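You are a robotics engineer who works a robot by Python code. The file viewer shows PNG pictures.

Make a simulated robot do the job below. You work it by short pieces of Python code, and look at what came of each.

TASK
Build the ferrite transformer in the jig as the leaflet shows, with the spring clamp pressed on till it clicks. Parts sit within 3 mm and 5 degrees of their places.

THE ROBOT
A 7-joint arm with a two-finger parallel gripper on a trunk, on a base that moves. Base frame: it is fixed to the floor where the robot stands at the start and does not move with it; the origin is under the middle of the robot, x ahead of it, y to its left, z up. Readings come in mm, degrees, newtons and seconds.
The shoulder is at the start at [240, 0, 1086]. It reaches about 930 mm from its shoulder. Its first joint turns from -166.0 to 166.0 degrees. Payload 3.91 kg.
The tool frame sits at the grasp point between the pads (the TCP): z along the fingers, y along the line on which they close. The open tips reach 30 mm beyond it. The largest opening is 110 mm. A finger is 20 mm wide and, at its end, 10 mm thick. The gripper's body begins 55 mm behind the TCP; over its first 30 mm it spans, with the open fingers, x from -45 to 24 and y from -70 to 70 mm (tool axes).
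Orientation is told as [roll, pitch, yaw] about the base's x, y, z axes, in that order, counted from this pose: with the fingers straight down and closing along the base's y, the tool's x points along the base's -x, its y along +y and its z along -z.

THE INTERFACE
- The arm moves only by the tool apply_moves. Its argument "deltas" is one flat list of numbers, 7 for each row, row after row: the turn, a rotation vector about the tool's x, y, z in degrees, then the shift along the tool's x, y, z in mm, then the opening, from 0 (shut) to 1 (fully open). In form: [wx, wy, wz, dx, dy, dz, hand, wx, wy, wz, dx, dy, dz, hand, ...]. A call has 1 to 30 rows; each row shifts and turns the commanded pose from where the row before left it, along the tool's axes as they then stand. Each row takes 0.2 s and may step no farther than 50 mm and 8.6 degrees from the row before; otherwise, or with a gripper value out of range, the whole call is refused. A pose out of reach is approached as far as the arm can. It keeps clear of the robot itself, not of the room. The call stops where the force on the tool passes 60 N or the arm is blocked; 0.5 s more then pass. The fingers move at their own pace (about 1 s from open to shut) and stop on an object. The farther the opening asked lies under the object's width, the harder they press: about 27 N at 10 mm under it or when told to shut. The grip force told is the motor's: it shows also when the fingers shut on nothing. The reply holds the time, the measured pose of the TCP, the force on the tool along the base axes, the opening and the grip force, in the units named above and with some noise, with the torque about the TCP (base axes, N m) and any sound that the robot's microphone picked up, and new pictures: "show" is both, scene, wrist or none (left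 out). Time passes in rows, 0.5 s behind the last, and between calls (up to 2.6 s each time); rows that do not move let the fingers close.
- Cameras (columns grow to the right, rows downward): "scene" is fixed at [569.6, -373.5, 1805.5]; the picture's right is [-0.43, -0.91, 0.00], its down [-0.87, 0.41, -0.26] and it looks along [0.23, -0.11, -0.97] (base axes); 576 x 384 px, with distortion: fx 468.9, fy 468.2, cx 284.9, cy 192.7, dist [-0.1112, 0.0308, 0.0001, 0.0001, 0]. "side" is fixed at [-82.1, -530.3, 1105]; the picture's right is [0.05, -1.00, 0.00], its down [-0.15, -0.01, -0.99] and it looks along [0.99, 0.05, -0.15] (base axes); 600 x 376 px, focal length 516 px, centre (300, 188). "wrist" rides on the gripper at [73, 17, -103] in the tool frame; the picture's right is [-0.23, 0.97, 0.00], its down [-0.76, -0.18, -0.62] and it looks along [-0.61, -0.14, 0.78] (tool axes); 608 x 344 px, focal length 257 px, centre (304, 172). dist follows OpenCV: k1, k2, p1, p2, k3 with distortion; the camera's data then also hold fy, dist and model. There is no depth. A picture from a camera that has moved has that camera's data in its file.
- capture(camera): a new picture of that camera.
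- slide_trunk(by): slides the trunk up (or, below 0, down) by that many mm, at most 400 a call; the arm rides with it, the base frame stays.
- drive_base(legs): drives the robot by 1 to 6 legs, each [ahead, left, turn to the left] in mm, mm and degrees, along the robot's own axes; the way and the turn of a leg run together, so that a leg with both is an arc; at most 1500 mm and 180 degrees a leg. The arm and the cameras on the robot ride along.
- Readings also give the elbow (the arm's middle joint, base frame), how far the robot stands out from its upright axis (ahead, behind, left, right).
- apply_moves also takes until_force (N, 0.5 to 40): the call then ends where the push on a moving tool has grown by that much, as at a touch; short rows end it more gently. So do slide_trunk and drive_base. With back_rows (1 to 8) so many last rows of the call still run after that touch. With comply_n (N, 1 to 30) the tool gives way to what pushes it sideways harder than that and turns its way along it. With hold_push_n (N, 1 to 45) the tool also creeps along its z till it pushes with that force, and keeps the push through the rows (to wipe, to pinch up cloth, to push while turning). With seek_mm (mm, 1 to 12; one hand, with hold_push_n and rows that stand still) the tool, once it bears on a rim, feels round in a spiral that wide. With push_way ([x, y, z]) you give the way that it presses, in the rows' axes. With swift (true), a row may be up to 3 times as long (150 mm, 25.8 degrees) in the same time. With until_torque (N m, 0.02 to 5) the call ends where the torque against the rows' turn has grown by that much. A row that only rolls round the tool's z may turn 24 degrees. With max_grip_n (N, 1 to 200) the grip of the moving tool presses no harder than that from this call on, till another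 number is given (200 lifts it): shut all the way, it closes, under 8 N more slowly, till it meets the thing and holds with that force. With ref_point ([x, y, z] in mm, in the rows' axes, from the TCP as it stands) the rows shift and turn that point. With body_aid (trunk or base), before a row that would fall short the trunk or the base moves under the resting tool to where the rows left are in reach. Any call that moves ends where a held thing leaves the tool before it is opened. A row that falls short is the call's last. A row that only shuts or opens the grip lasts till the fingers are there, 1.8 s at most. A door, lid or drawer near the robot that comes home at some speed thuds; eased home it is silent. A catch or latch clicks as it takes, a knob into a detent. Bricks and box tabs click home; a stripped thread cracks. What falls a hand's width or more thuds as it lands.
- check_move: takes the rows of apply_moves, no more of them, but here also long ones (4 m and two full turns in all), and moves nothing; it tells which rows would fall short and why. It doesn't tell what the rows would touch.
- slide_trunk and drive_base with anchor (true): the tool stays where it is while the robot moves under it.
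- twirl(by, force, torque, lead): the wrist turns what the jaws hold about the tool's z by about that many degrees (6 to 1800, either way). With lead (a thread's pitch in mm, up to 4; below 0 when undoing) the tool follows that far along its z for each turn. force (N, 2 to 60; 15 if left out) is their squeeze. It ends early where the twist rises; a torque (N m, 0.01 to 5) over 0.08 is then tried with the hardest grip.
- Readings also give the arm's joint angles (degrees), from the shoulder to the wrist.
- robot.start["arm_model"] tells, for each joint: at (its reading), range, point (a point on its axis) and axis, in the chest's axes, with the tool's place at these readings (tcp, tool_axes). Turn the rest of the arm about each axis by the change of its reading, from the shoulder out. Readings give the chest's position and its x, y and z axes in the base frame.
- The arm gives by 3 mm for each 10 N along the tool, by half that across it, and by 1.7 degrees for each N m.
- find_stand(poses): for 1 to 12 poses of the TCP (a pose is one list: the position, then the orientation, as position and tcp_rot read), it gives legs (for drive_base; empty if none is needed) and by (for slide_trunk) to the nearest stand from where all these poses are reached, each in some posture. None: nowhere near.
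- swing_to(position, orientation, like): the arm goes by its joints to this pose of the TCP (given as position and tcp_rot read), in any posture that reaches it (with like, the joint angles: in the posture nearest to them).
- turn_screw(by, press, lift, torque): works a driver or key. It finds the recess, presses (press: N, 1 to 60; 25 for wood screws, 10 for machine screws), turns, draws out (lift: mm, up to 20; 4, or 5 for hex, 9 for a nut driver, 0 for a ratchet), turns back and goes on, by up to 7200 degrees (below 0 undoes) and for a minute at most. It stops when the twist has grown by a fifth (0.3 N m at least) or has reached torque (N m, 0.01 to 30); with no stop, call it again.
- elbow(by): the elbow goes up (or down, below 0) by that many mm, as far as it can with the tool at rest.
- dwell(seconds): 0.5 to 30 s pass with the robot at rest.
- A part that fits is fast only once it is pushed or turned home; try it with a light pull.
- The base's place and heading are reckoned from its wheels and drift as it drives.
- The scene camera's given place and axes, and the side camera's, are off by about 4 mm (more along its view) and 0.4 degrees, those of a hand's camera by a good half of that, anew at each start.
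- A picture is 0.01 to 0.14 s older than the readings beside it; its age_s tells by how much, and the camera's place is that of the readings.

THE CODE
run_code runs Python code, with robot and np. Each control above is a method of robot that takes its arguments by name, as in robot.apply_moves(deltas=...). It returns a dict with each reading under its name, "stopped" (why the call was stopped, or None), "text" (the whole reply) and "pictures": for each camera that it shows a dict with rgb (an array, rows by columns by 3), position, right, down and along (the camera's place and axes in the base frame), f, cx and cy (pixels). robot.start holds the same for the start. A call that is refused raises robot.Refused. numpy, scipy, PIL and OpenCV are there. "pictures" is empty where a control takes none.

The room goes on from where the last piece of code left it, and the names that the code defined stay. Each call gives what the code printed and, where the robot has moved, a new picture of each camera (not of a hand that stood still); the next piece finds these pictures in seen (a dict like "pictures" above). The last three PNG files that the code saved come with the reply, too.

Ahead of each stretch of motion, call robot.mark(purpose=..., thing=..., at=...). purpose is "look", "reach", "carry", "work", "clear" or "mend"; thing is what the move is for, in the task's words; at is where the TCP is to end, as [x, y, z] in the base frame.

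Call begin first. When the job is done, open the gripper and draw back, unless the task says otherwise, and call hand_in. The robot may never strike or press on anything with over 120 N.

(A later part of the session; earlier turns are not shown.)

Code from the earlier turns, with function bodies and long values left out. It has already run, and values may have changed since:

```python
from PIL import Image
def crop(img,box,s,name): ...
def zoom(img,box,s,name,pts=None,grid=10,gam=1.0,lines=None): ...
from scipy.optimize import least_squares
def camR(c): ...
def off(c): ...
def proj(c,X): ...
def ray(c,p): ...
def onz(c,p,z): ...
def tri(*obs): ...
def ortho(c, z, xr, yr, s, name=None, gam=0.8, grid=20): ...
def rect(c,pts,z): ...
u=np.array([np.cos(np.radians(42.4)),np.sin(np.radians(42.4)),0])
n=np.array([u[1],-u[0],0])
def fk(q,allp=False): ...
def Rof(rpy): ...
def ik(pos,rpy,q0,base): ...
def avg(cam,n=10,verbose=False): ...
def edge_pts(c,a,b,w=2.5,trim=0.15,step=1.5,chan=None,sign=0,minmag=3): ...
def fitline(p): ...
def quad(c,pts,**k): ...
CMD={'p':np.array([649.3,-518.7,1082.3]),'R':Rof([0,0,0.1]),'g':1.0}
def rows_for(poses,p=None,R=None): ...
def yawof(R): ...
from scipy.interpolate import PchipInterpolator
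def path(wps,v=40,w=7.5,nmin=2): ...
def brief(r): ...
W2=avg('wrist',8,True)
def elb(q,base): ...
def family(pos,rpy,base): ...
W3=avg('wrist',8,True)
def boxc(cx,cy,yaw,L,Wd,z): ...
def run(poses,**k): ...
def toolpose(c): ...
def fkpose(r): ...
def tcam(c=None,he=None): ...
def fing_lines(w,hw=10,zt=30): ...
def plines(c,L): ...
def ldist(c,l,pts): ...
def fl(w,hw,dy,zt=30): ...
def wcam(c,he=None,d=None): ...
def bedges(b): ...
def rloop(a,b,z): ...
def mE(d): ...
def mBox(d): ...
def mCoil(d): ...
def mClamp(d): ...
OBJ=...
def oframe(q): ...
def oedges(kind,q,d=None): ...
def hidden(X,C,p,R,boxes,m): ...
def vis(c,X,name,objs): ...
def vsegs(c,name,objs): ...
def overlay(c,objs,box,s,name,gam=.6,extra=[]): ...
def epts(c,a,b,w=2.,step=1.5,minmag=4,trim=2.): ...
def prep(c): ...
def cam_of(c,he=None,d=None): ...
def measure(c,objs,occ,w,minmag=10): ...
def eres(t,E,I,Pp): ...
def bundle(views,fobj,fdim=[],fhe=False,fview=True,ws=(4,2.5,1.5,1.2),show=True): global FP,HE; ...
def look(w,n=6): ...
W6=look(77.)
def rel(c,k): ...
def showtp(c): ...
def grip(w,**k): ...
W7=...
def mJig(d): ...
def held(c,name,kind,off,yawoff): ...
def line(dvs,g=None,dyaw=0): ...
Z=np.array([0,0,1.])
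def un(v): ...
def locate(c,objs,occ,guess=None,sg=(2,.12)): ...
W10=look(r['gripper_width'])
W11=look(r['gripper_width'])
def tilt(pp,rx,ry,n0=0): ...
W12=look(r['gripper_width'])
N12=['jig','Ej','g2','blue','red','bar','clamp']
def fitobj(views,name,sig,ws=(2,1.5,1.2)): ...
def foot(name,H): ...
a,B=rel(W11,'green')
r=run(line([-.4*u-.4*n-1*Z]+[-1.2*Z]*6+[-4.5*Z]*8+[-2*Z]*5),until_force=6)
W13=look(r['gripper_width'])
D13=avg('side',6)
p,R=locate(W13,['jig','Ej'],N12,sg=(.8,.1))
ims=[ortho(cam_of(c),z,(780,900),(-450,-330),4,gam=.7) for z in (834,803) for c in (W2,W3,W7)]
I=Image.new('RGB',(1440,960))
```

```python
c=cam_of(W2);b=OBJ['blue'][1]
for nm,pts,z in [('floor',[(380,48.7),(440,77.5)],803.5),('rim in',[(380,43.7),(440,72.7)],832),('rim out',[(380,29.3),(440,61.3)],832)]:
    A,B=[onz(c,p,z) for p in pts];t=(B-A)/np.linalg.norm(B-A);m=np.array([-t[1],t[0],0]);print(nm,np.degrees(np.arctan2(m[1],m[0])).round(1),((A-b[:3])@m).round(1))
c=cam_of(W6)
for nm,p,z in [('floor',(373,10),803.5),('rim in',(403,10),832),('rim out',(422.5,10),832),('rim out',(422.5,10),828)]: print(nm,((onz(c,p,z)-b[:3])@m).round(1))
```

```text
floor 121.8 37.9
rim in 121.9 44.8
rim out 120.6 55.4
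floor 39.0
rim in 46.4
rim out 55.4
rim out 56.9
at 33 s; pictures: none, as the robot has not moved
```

```python
CMD['p'][2]=856.8
def path(wps,v=40,w=7.5,nmin=2,tl=None):
    e=yawof(CMD['R']);tl=e[:2] if tl is None else np.array(tl,float)
    K=np.array([[*CMD['p'],e[2],CMD['g']*110]]+[list(x) for x in wps],float)
    d=np.maximum(np.maximum(np.linalg.norm(np.diff(K[:,:3],axis=0),axis=1)/v,np.abs(np.diff(K[:,3]))/w),1e-3)
    s=np.r_[0,np.cumsum(d)];F=PchipInterpolator(s,K)
    N=max(nmin,int(np.ceil(s[-1]))+1)
    while True:
        wt=np.ones(N)
        if N>=3: wt[0]=wt[-1]=.5
        fr=np.cumsum(wt)/wt.sum();Q=F(fr*s[-1]);D=np.diff(np.vstack([K[0],Q]),axis=0)
        if np.linalg.norm(D[:,:3],axis=1).max()<49 and np.abs(D[:,3]).max()<8.5: break
        N+=1
    return [(q[:3],Rof([*(e[:2]*(1-a)+tl*a),q[3]]),float(np.clip(q[4]/110,0,1))) for q,a in zip(Q,fr)]
def dirv(a): return np.array([np.cos(np.radians(a)),np.sin(np.radians(a)),0])
robot.mark(purpose='clear',thing='green coil',at=[735.5,-579,910])
r=grip(59)
x,y=CMD['p'][:2];b=OBJ['blue'][1];bt=b[:3]+6*dirv(b[3]);bx,by=bt[0]-1.1,bt[1]-.5
robot.mark(purpose='reach',thing='blue coil',at=[bt[0],bt[1],870])
pp=path([(x,y,880,42.3,59),(x,y,903,42.3,59),(780,-505,920,30,59),(bx,by,892,b[3]-.3,59),(bx,by,870,b[3]-.3,59)],v=22,tl=(0.15,0))
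print(len(pp));r=run(pp)
W14=look(r['gripper_width']);D14=avg('side',6)
OBJ['gj']=('coil',np.array([735.6,-579.2,845,42.4]))
NOW=['jig','Ej','gj','blue','red','bar','clamp']
p,R=locate(W14,['red','blue','bar'],NOW);print(rel(W14,'blue')[0])
overlay(cam_of(W14),NOW,(130,0,470,240),4,'a.png')
zoom(D14['rgb'],(300,215,420,325),8,'b.png',gam=.8)
```

```text
time_s: 34.2
position: [735.4, -578.1, 858.1]
tcp_rot: [-0.2, -0.4, 42.6]
wrist_force: [0.6, -0.4, -0.3]
mean force: [0.1, 0.0, -0.11]
torque: [0.02, 0.03, -0.03]
gripper_width: 59.4
finger_force: 0.1
joint angles: [-13.9, 95.5, 96.9, 120.6, 89.2, 81.5, 31.1]
joints allow a turn about the tool's z of: [140.0, -200.0]
trunk travel left (down, up): [-601.0, 81.0]
chest position: [342.4, -280.2, 1086.1]
stops so far: 1
cmd [ 733.83 -579.87  856.8 ] [ 0.22 -0.2  42.3 ] elbow u 440 z 1117.1 stopped None
14
time_s: 37.6
position: [839.4, -404.6, 870.1]
tcp_rot: [0.0, -0.4, 16.6]
wrist_force: [-0.8, -0.3, -0.3]
torque: [0.02, 0.01, -0.01]
gripper_width: 59.4
finger_force: 0.1
joint angles: [-42.7, 94.2, 94.2, 121.3, 89.0, 84.3, 85.1]
joints allow a turn about the tool's z of: [80.0, -260.0]
trunk travel left (down, up): [-601.0, 81.0]
chest position: [342.4, -280.2, 1086.2]
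stops so far: 1
cmd [ 837.8  -407.01  870.  ] [ 0.15  0.   16.3 ] elbow u 497 z 1110.3 stopped None
tool by cam [ 838.8  -405.55  869.81] [ 0.01 -0.32 16.57]
score 357 med 0.10 n 521
tool by vision [ 839.15 -405.64  869.79] [ 0.02 -0.32 16.59]
[ 6.74 -0.78 45.28]
at 38 s; pictures: scene, wrist, side, a.png, b.png
```

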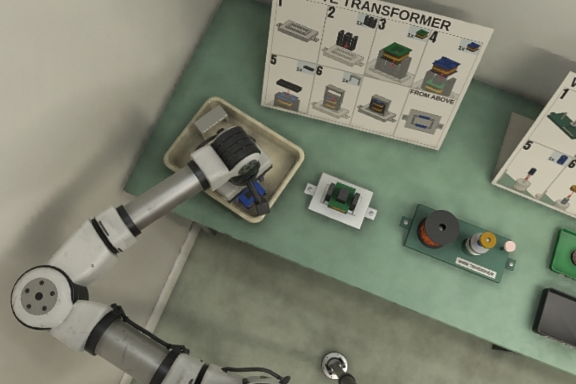

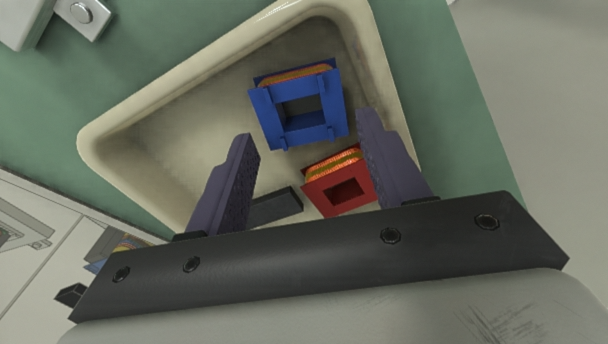

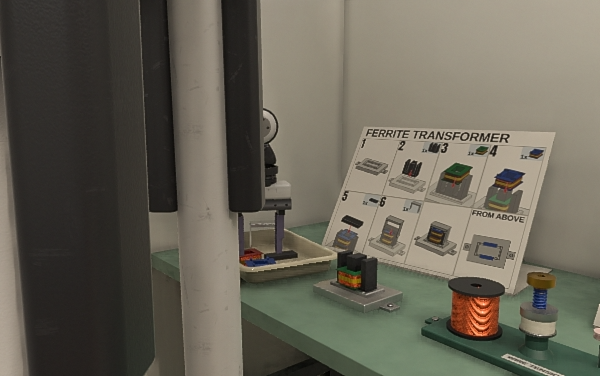

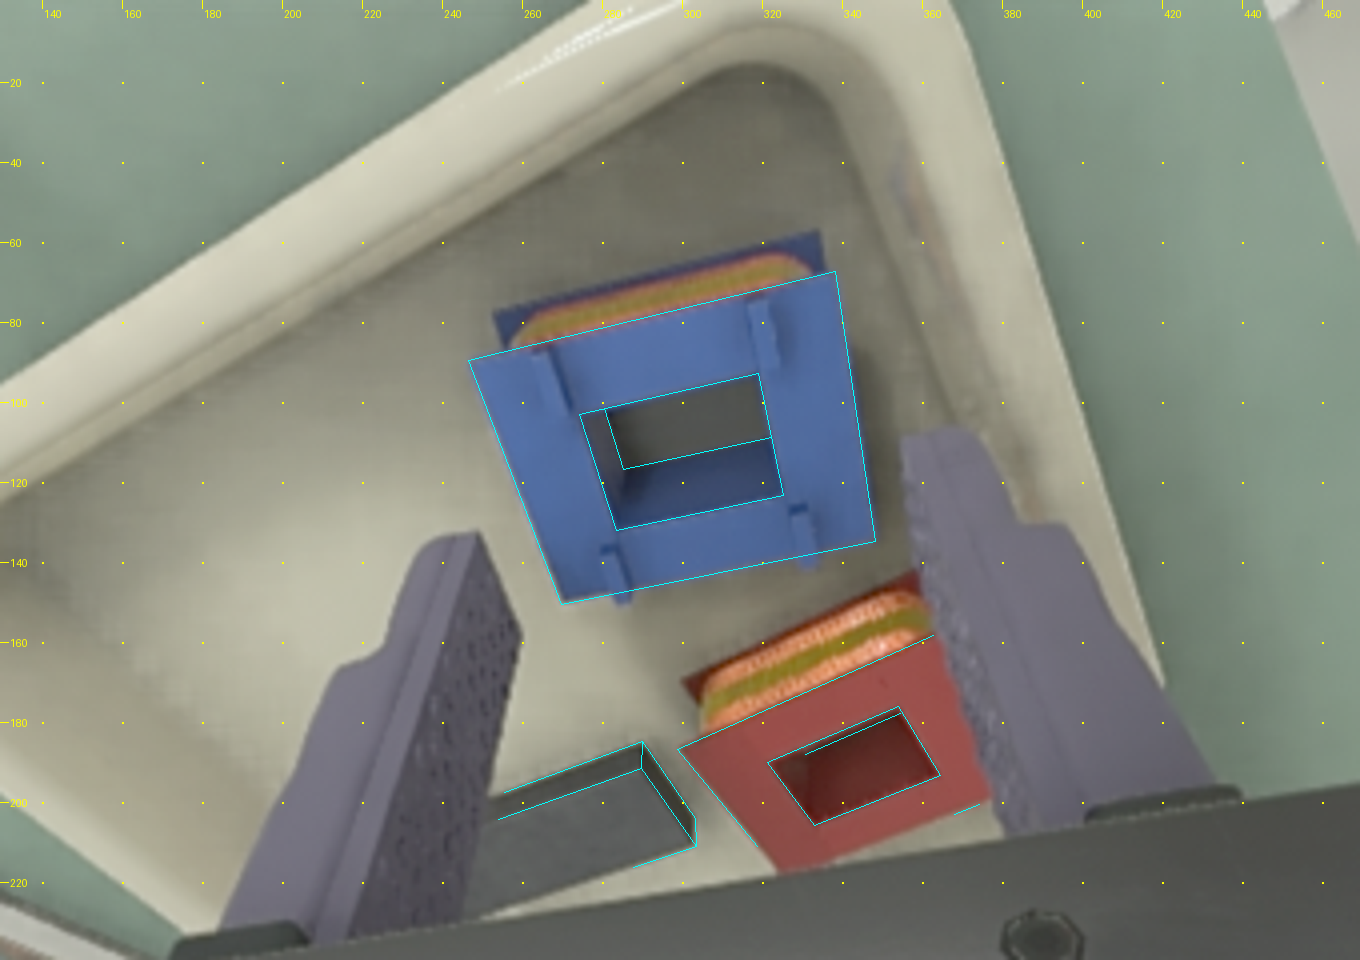

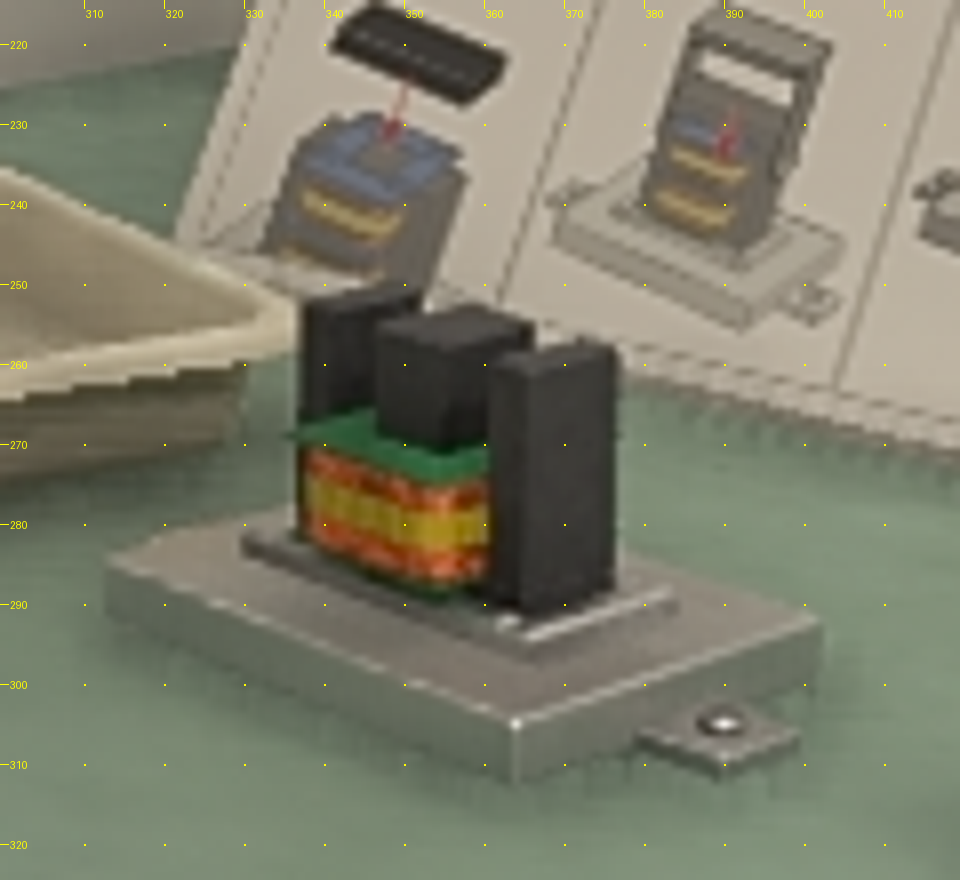

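```python
robot.mark(purpose='reach',thing='blue coil',at=[839.5,-407.2,845])
sy=-1.6*dirv(106.6)
r=run(line([sy*.6-3*Z,sy*.4-5*Z]+[-4.2*Z]*4),until_force=4)
W15=look(r['gripper_width']);p,R=locate(W15,['red','blue','bar'],NOW);print(rel(W15,'blue')[0])
zoom(W15['rgb'],(200,20,440,220),5,'a.png',gam=.7,grid=20)
```

```text
time_s: 39.1
position: [839.8, -407.6, 843.5]
tcp_rot: [0.0, -0.3, 16.6]
wrist_force: [-1.0, 1.1, -0.5]
torque: [0.05, -0.02, -0.02]
gripper_width: 59.4
finger_force: 0.0
joint angles: [-42.1, 92.5, 97.2, 120.9, 91.9, 82.5, 84.7]
joints allow a turn about the tool's z of: [80.0, -260.0]
trunk travel left (down, up): [-601.0, 81.0]
chest position: [342.4, -280.2, 1086.1]
stops so far: 1
cmd [ 838.26 -408.54  845.2 ] [ 0.15  0.   16.3 ] elbow u 498 z 1099.4 stopped None
tool by cam [ 838.6  -407.5   844.71] [ 0.02 -0.32 16.59]
score 265 med 0.10 n 418
tool by vision [ 839.16 -407.17  844.34] [ 0.03 -0.35 16.57]
[ 6.19  0.69 19.82]
at 39 s; pictures: scene, wrist, side, a.png
```

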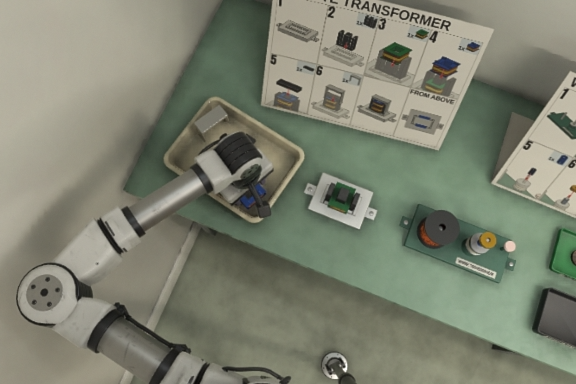

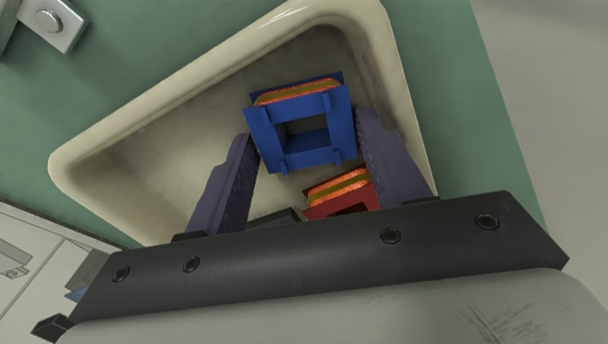

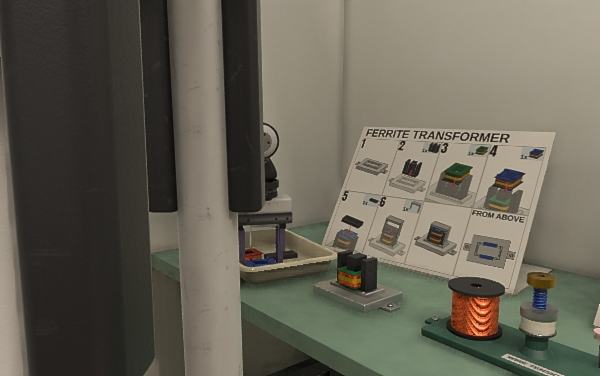

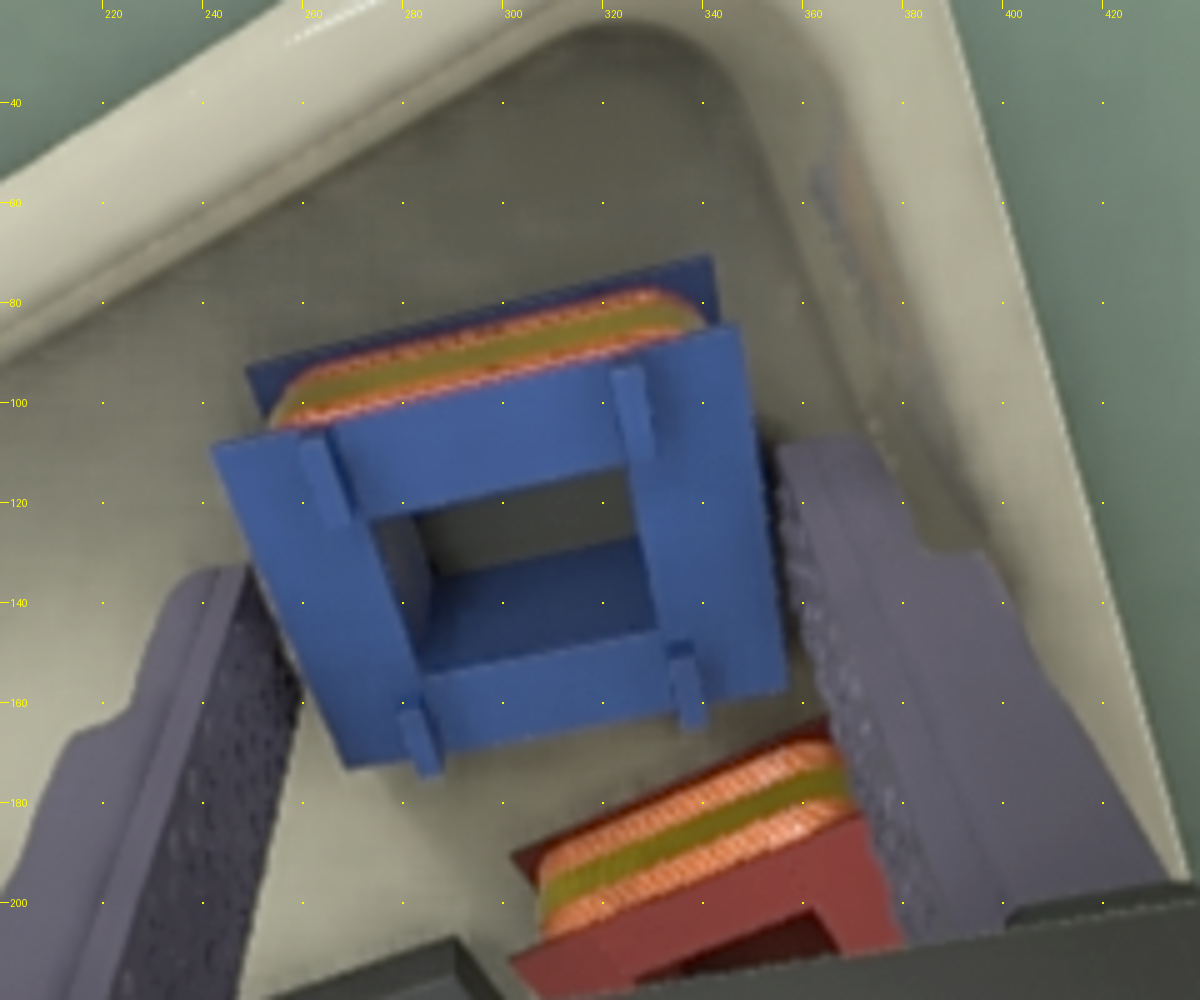

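```python
r=grip(45)
assert 49<r['gripper_width']<56
robot.mark(purpose='carry',thing='blue coil',at=[740.2,-575,914])
x,y=CMD['p'][:2];yw=yawof(CMD['R'])[2];jx,jy=738.6,-575.5
pp=path([(x,y,860,yw,45),(x,y,887,yw,45),(812,-452,925,yw+7,45),(746,-563,938,41,45),(jx,jy,929,42.1,45),(jx,jy,915.5,42.1,45)],v=22,tl=(.45,-.2))
print(len(pp));r=run(pp)
W16=look(r['gripper_width']);D16=avg('side',6)
held(W16,'b2','coil',[6.2,0,19.8],0)
N16=['jig','Ej','gj','b2']
p,R=locate(W16,['jig'],N16,sg=(.8,.1))
held(W16,'b2','coil',[6.2,0,19.8],0)
fitobj([(W16,N16)],'b2',[2,2,2,2,2,2])
fitobj([(W16,N16)],'Ej',[.5,.5,.2,.3])
print('rel',rel(W16,'b2')[0],'foot-E',un(foot('b2',21.6)-OBJ['Ej'][1][:3]))
a,B=rel(W15,'blue');print('by pick',un(p+R@(np.array([a[0],0,a[2]])+B@[0,0,-21.6])-OBJ['Ej'][1][:3]))
overlay(cam_of(W16),N16,(210,10,380,190),6,'a.png')
zoom(W16['rgb'],(230,25,370,190),7,'b.png',gam=.5)
zoom(D16['rgb'],(300,205,420,325),8,'c.png',gam=.8)
```

```text
time_s: 39.9
position: [839.9, -407.5, 843.6]
tcp_rot: [0.0, -0.4, 16.6]
wrist_force: [-0.3, 0.1, -0.6]
mean force: [0.02, 0.24, -0.07]
torque: [0.02, -0.04, -0.03]
gripper_width: 53.4
finger_force: 21.2
joint angles: [-42.2, 91.9, 96.9, 120.9, 92.3, 83.2, 84.7]
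joints allow a turn about the tool's z of: [80.0, -260.0]
trunk travel left (down, up): [-601.0, 81.0]
chest position: [342.4, -280.2, 1086.4]
stops so far: 1
cmd [ 838.26 -408.54  845.2 ] [ 0.15  0.   16.3 ] elbow u 497 z 1093.0 stopped None
14
time_s: 43.1
position: [741.9, -573.6, 915.0]
tcp_rot: [0.3, -0.3, 42.0]
wrist_force: [0.5, -0.1, -1.7]
torque: [0.02, 0.02, -0.03]
gripper_width: 53.4
finger_force: 21.4
joint angles: [-15.4, 100.6, 90.8, 120.0, 81.2, 84.4, 34.0]
joints allow a turn about the tool's z of: [140.0, -210.0]
trunk travel left (down, up): [-601.0, 81.0]
chest position: [342.4, -280.2, 1086.3]
stops so far: 1
cmd [ 738.6 -575.5  915.5] [ 0.45 -0.2  42.1 ] elbow u 438 z 1152.7 stopped None
tool by cam [ 740.42 -575.35  914.52] [ 0.18 -0.21 42.05]
score 108 med 0.20 n 190
tool by vision [ 740.53 -575.44  914.15] [ 0.19 -0.22 42.07]
b2 [ 735.94 -579.38  894.17   42.26    0.38    0.34]
Ej [ 734.72 -579.64  867.33   42.34]
rel [ 6.12  0.08 19.95] foot-E [0.95 0.5  5.24]
by pick [0.96 0.66 5.37]
at 43 s; pictures: scene, wrist, side, a.png, b.png, c.png
```

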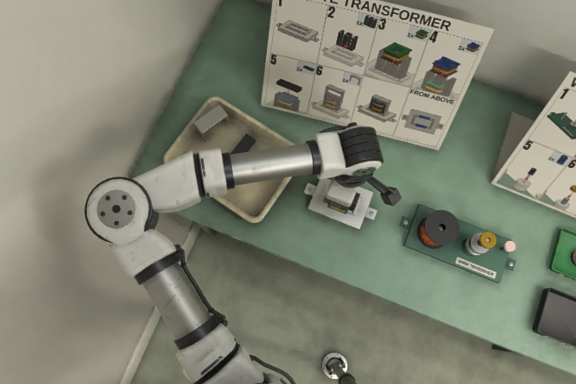

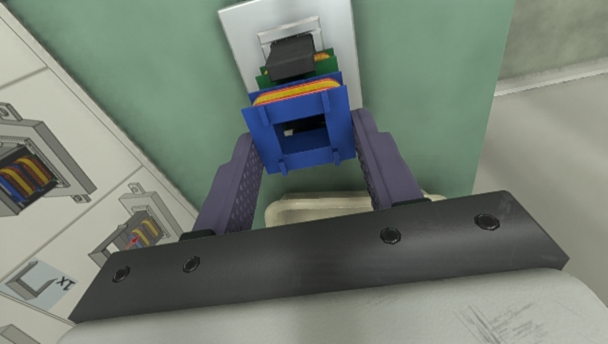

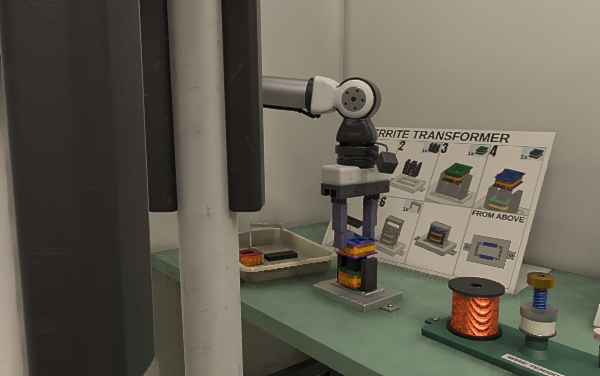

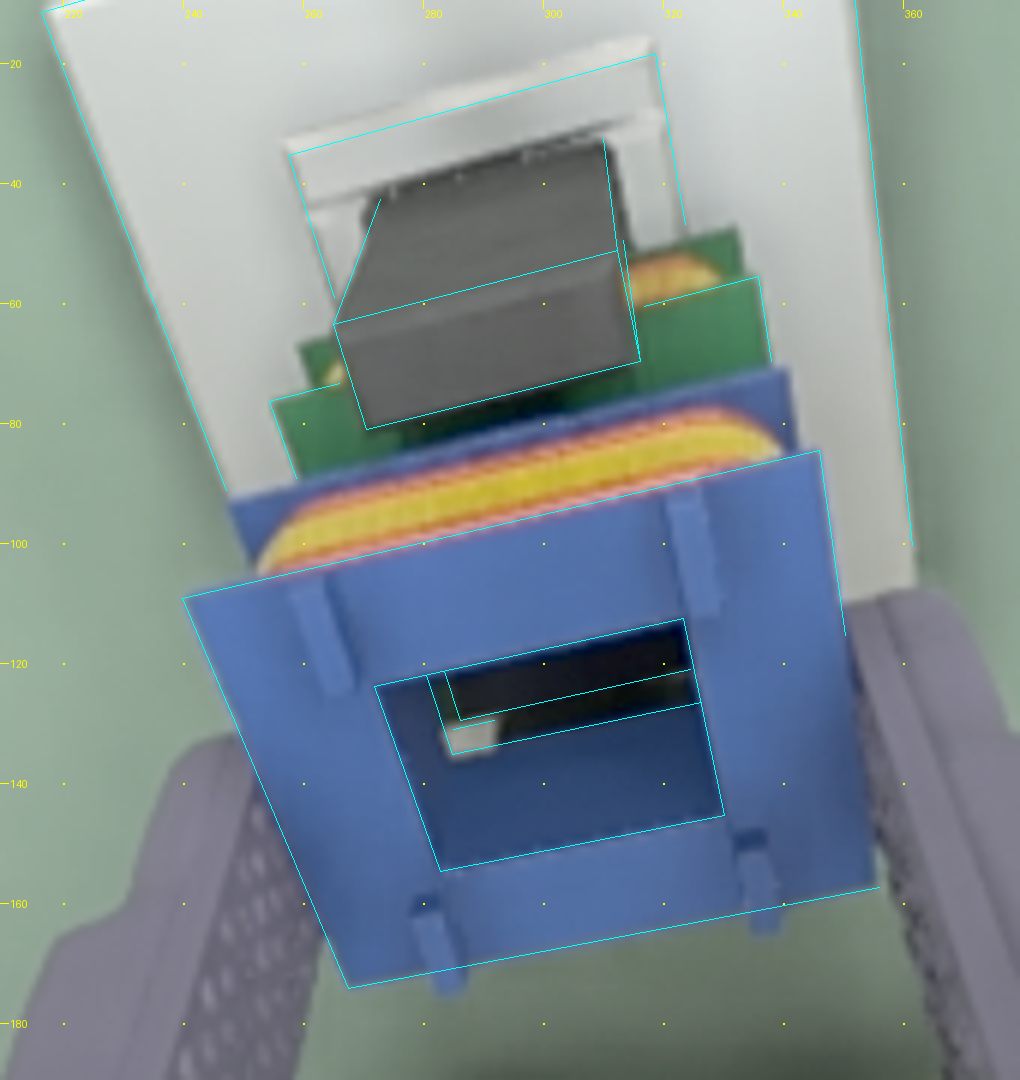

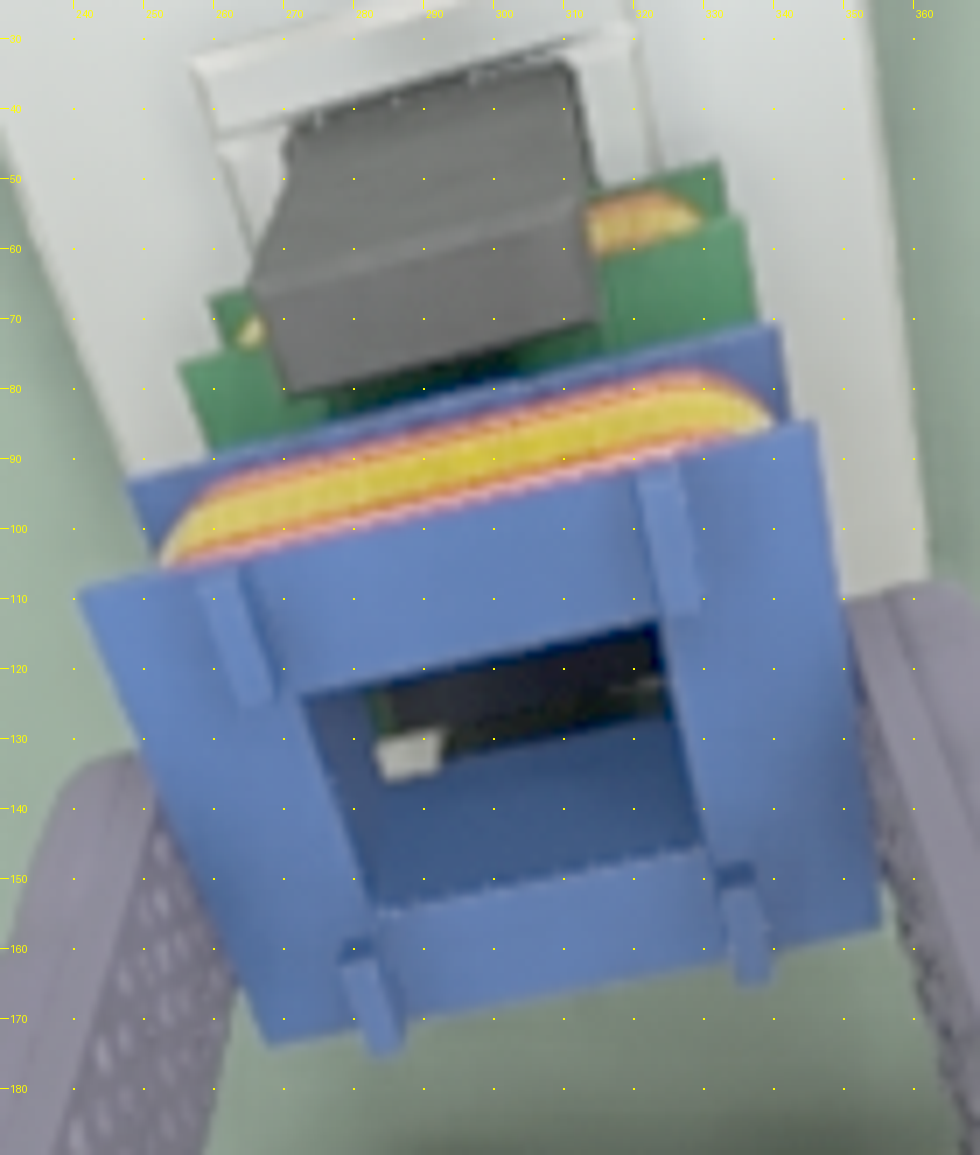

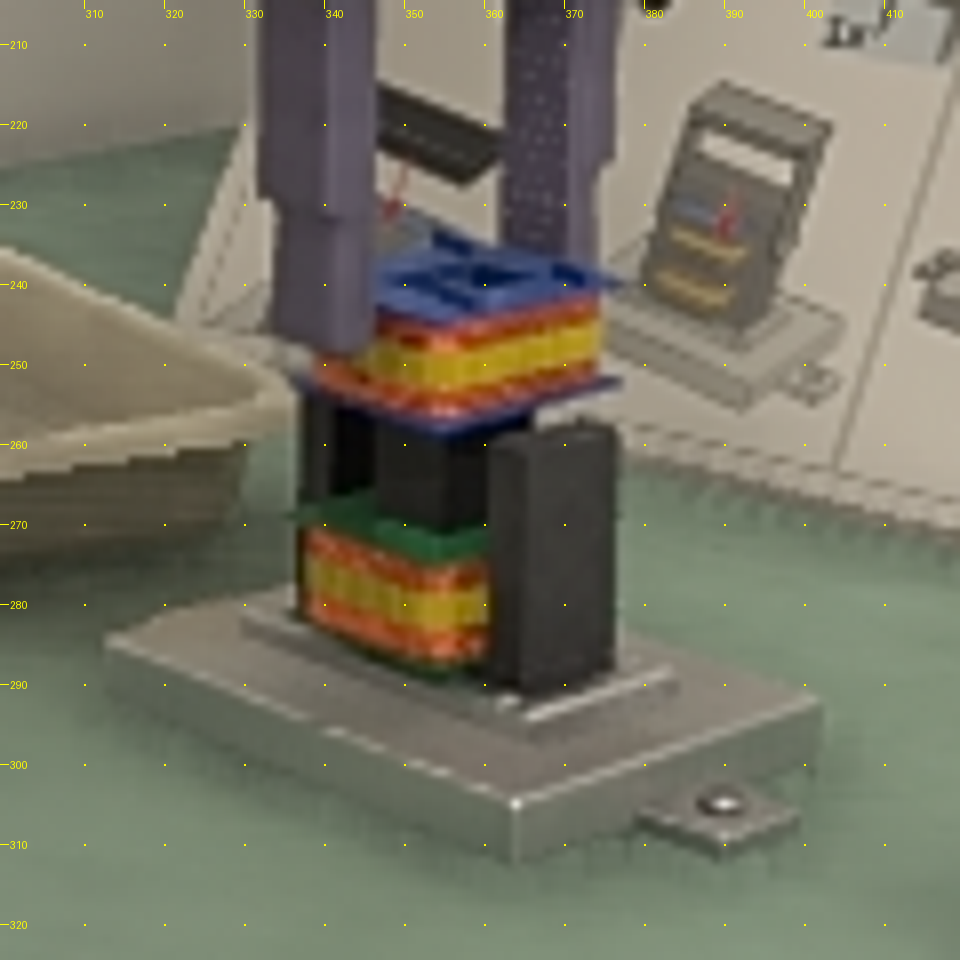

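```python
robot.mark(purpose='carry',thing='blue coil',at=[739.6,-575.7,887])
r=run(line([-.9*u-.45*n-1*Z]+[-1.3*Z]*6+[-4*Z]*4+[-1.5*Z]*6),until_force=6)
W17=look(r['gripper_width']);D17=avg('side',6)
held(W17,'b2','coil',[6.15,0,19.9],0)
p,R=locate(W17,['jig','Ej'],N16,sg=(.8,.1));held(W17,'b2','coil',[6.15,0,19.9],0);fitobj([(W17,N16)],'b2',[2,2,2,2,2,2])
zoom(W17['rgb'],(200,10,400,200),5,'a.png',gam=.6,grid=20)
zoom(D17['rgb'],(300,205,420,325),8,'b.png',gam=.8)
```

```text
time_s: 46.5
position: [739.6, -575.0, 888.8]
tcp_rot: [0.2, -0.3, 42.0]
wrist_force: [0.2, -0.3, 0.3]
torque: [-0.01, -0.07, 0.03]
gripper_width: 53.4
finger_force: 21.6
joint angles: [-14.9, 98.9, 93.9, 120.5, 84.3, 82.4, 33.2]
joints allow a turn about the tool's z of: [140.0, -210.0]
trunk travel left (down, up): [-601.0, 81.0]
chest position: [342.4, -280.2, 1086.3]
stops so far: 1
stopped in row 15: the force on the tool changed by as much as was asked; the commanded pose now lies on the row's line, as far along as the tool got
cmd [ 737.63 -575.77  881.7 ] [ 0.45 -0.2  42.1 ] elbow u 439 z 1139.1 stopped stopped in row 15: the force on the tool changed by as much as was asked; the commanded pose now lies on the row's line, as far along as the tool got
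tool by cam [ 739.81 -575.84  887.91] [ 0.13 -0.19 41.97]
score 183 med 0.30 n 395
tool by vision [ 738.9  -575.61  887.31] [ 0.01 -0.3  42.04]
b2 [ 734.34 -579.62  867.23   42.19    0.07    0.26]
at 47 s; pictures: scene, wrist, side, a.png, b.png
```

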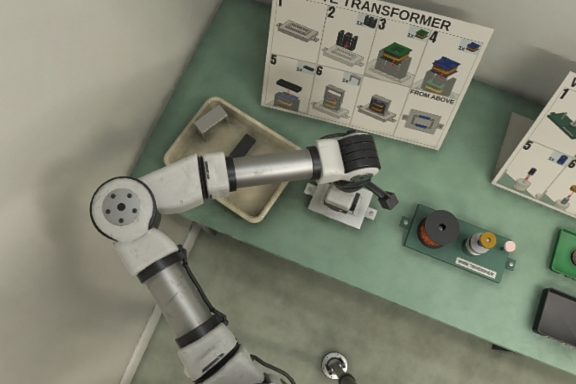

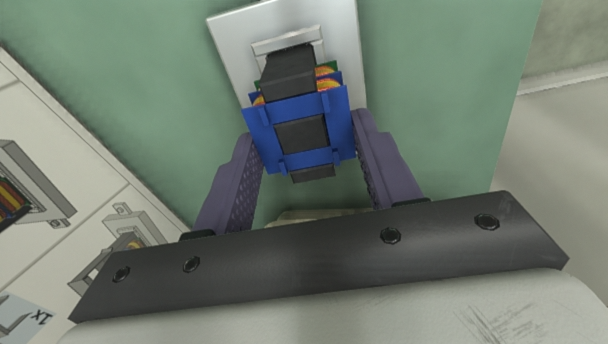

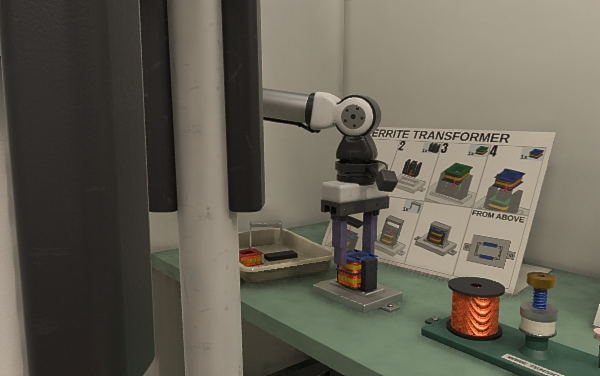

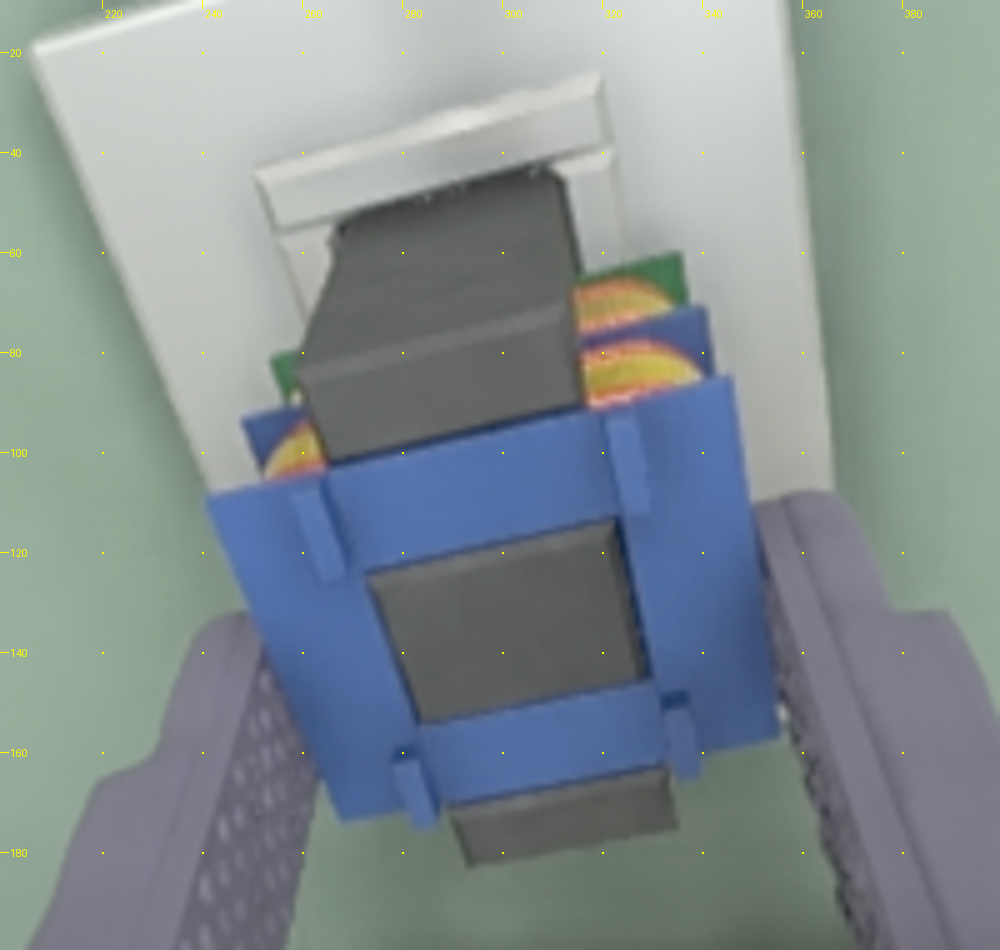

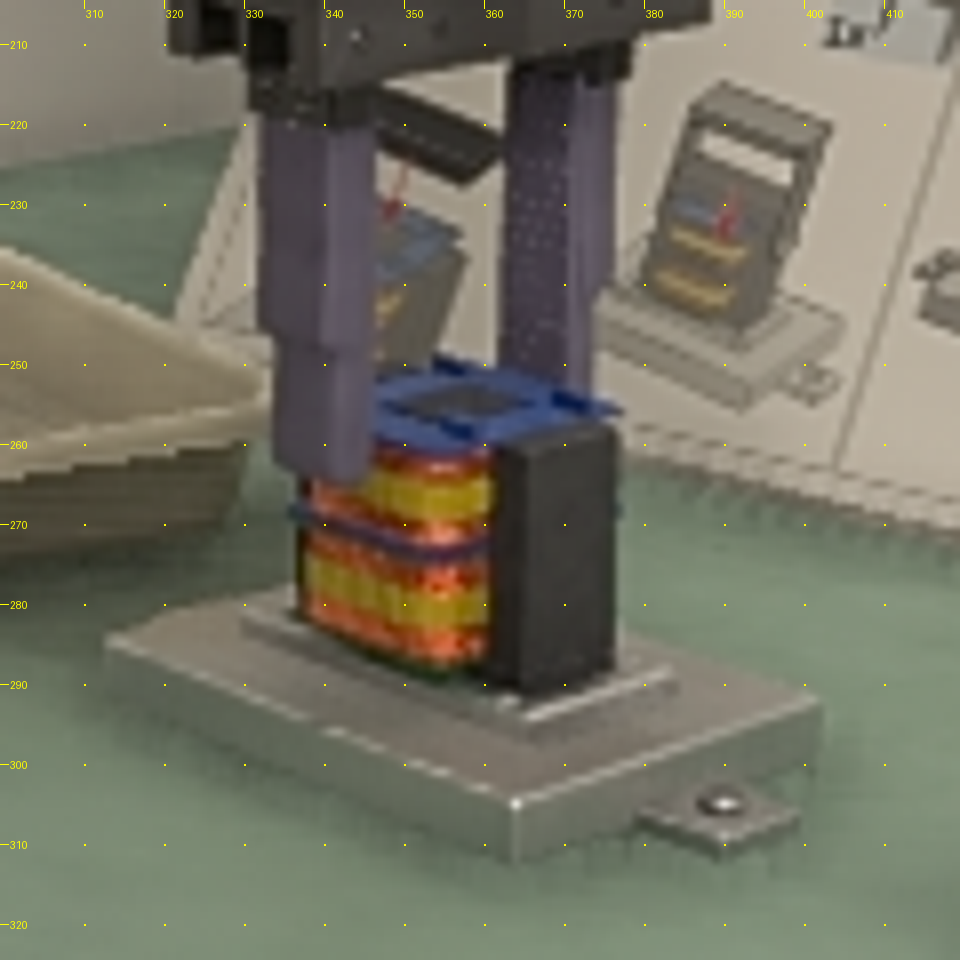

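```python
zoom(W10['rgb'],(0,95,175,265),7,'a.png',gam=1.0,grid=20)
b=OBJ['bar'][1];ex=[]
for s_ in(-1,1):
    q=boxc(*(b[:3]+s_*40.5*dirv(b[3]))[:2],b[3],10,20,804);ex+=[q[[i,(i+1)%4]] for i in range(4)]
overlay(cam_of(W6),['bar','red'],(0,0,300,240),4,'b.png',extra=ex,gam=1)
zoom(W12['rgb'],(0,100,200,344),4.5,'c.png',gam=1.0,grid=0)
```

```text
at 47 s; pictures: a.png, b.png, c.png
```

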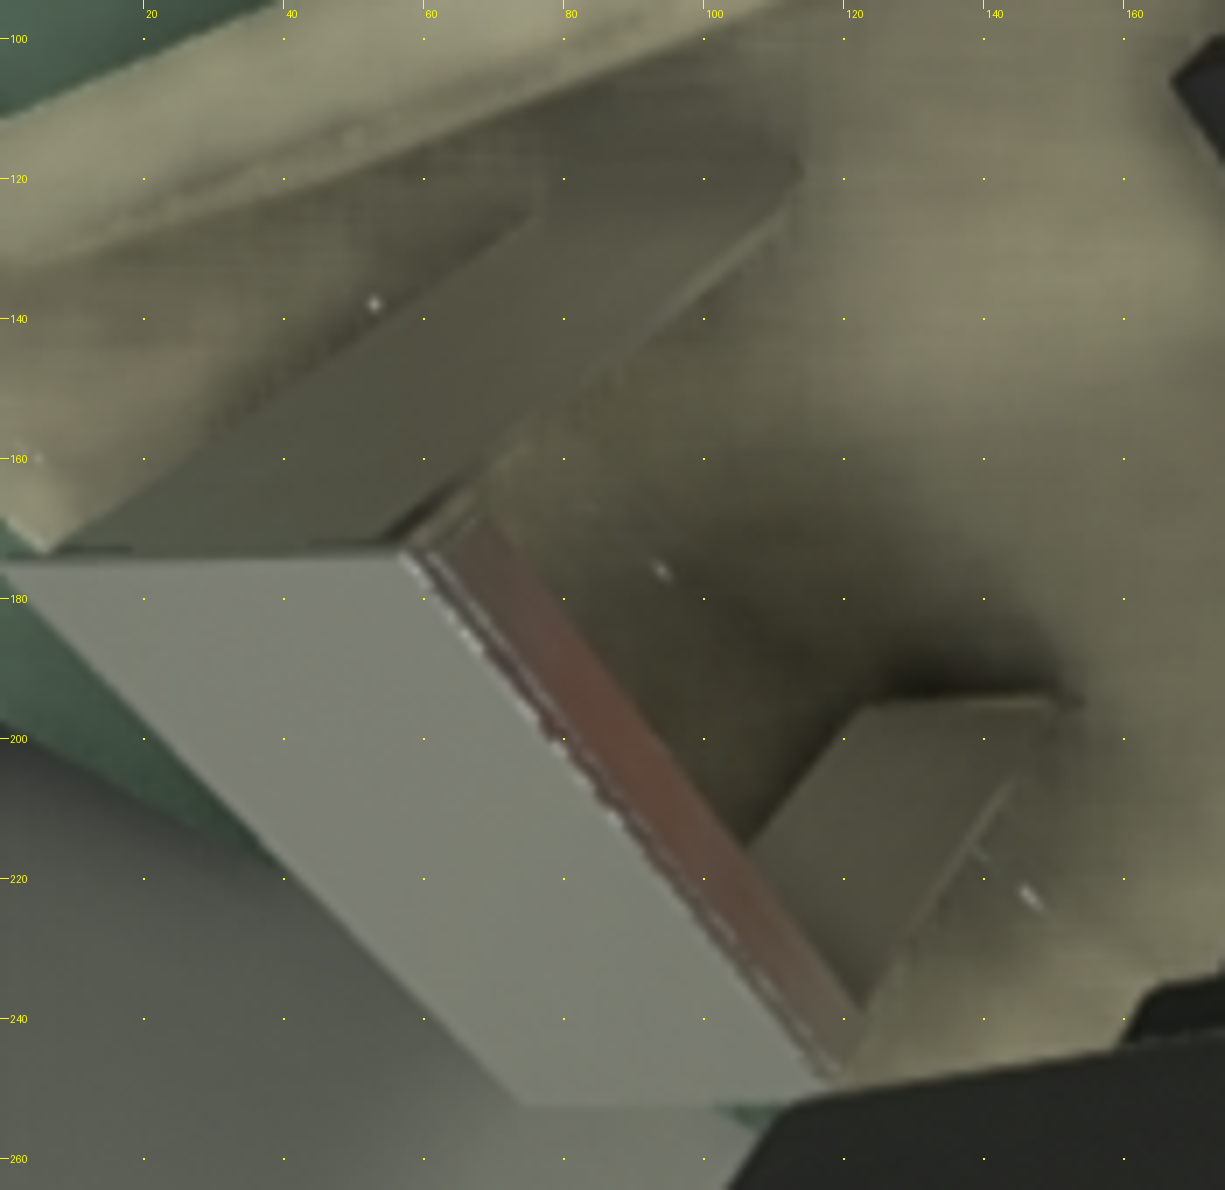

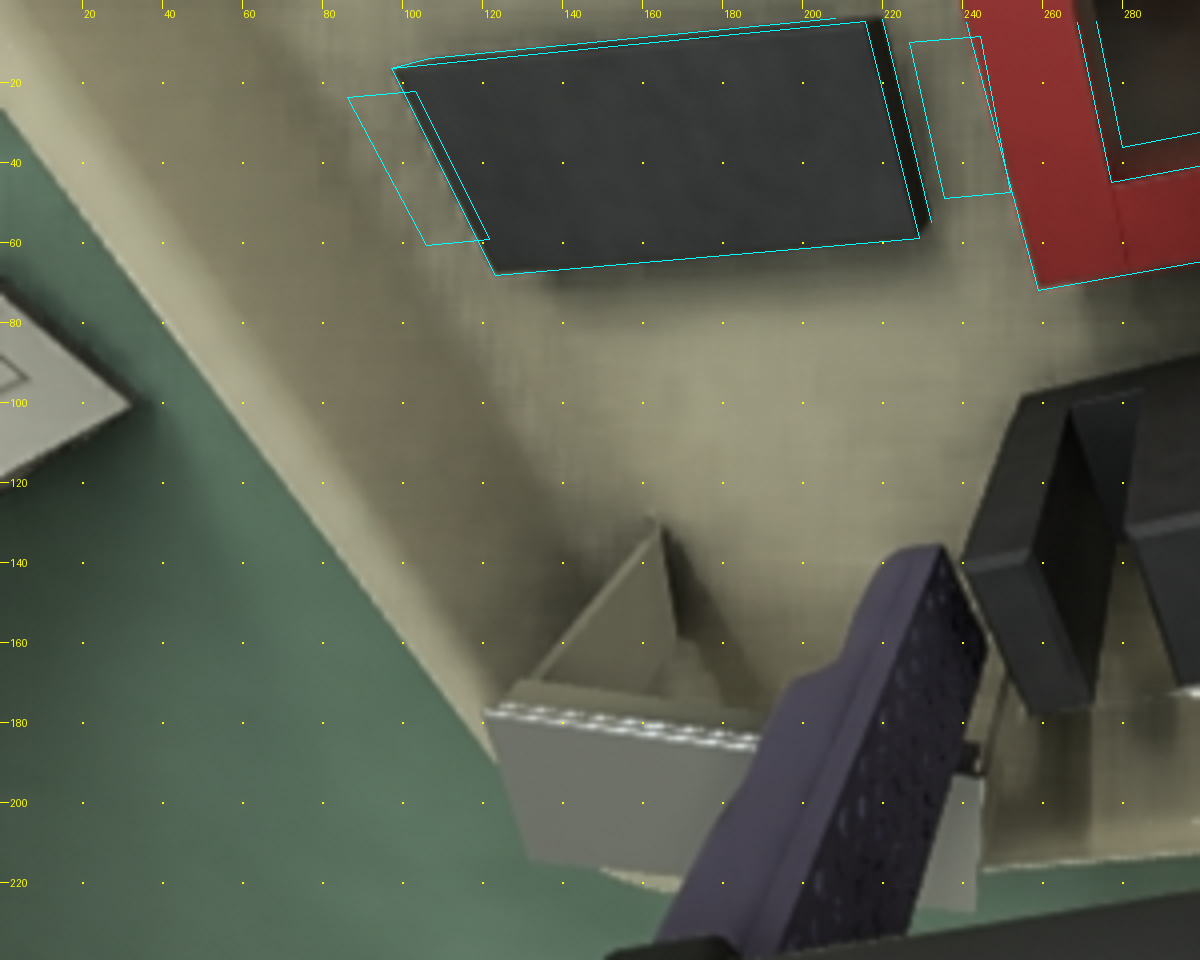

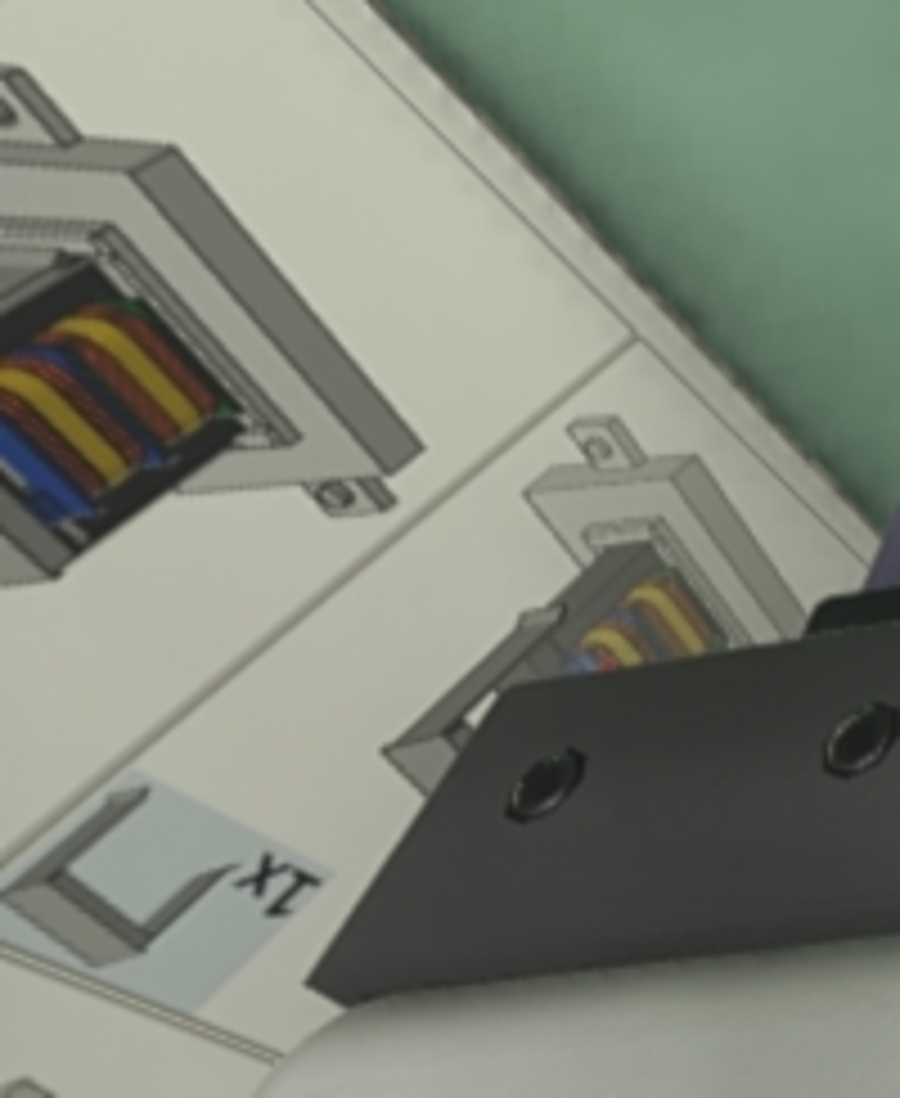

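```python
CMD['p'][2]=887.9
robot.mark(purpose='clear',thing='blue coil',at=[739.6,-575.7,912])
r=grip(70)
x,y=CMD['p'][:2];b=OBJ['bar'][1];bx,by=b[0]-1.1,b[1]-.7;yw=b[3]-90-.2
robot.mark(purpose='reach',thing='I bar',at=[b[0],b[1],868])
pp=path([(x,y,898,42.1,70),(x,y,910,42.1,70),(815,-523,925,37,70),(bx-6,by-4,899,yw,70),(bx,by,886,yw,70),(bx,by,868,yw,70)],v=24,tl=(0.15,0.2))
print(len(pp));r=run(pp)
W18=look(r['gripper_width']);D18=avg('side',6);S18=avg('scene',6)
OBJ['Ej']=('E',np.array([735.3,-579.35,867.3,42.35]))
OBJ['bj']=('coil',np.array([735.3,-579.35,866.9,42.3]))
NOW=['jig','Ej','gj','bj','red','bar','clamp']
p,R=locate(W18,['red','bar','clamp'],NOW);print(rel(W18,'bar')[0])
overlay(cam_of(W18),NOW,(130,0,470,240),4,'a.png',extra=ex)
zoom(D18['rgb'],(300,215,420,325),8,'b.png',gam=.8)
```

```text
time_s: 47.3
position: [739.0, -574.2, 887.2]
tcp_rot: [0.1, -0.3, 42.5]
wrist_force: [0.4, -0.1, 0.4]
mean force: [0.62, -0.05, 0.14]
torque: [0.01, -0.04, 0.0]
gripper_width: 70.2
finger_force: 0.1
joint angles: [-15.0, 99.0, 93.9, 120.7, 84.3, 82.4, 32.6]
joints allow a turn about the tool's z of: [140.0, -210.0]
trunk travel left (down, up): [-601.0, 81.0]
chest position: [342.4, -280.2, 1086.3]
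stops so far: 1
cmd [ 737.63 -575.77  887.9 ] [ 0.45 -0.2  42.1 ] elbow u 438 z 1139.4 stopped None
14
time_s: 50.7
position: [938.3, -433.8, 867.9]
tcp_rot: [-0.2, -0.1, 28.9]
wrist_force: [-0.1, -0.7, -0.5]
torque: [0.0, 0.01, -0.04]
gripper_width: 70.2
finger_force: 0.2
joint angles: [-32.2, 94.4, 95.5, 99.7, 86.7, 83.8, 83.9]
joints allow a turn about the tool's z of: [80.0, -260.0]
trunk travel left (down, up): [-601.0, 81.0]
chest position: [342.4, -280.2, 1086.3]
stops so far: 1
cmd [ 938.3 -435.9  868. ] [ 0.15  0.2  28.79] elbow u 485 z 1110.4 stopped None
tool by cam [ 938.38 -433.96  869.09] [-0.06  0.02 28.97]
score 395 med 0.10 n 545
tool by vision [ 937.84 -434.48  868.18] [-0.03  0.07 28.89]
[-1.09 -1.36 56.92]
at 51 s; pictures: scene, wrist, side, a.png, b.png
```

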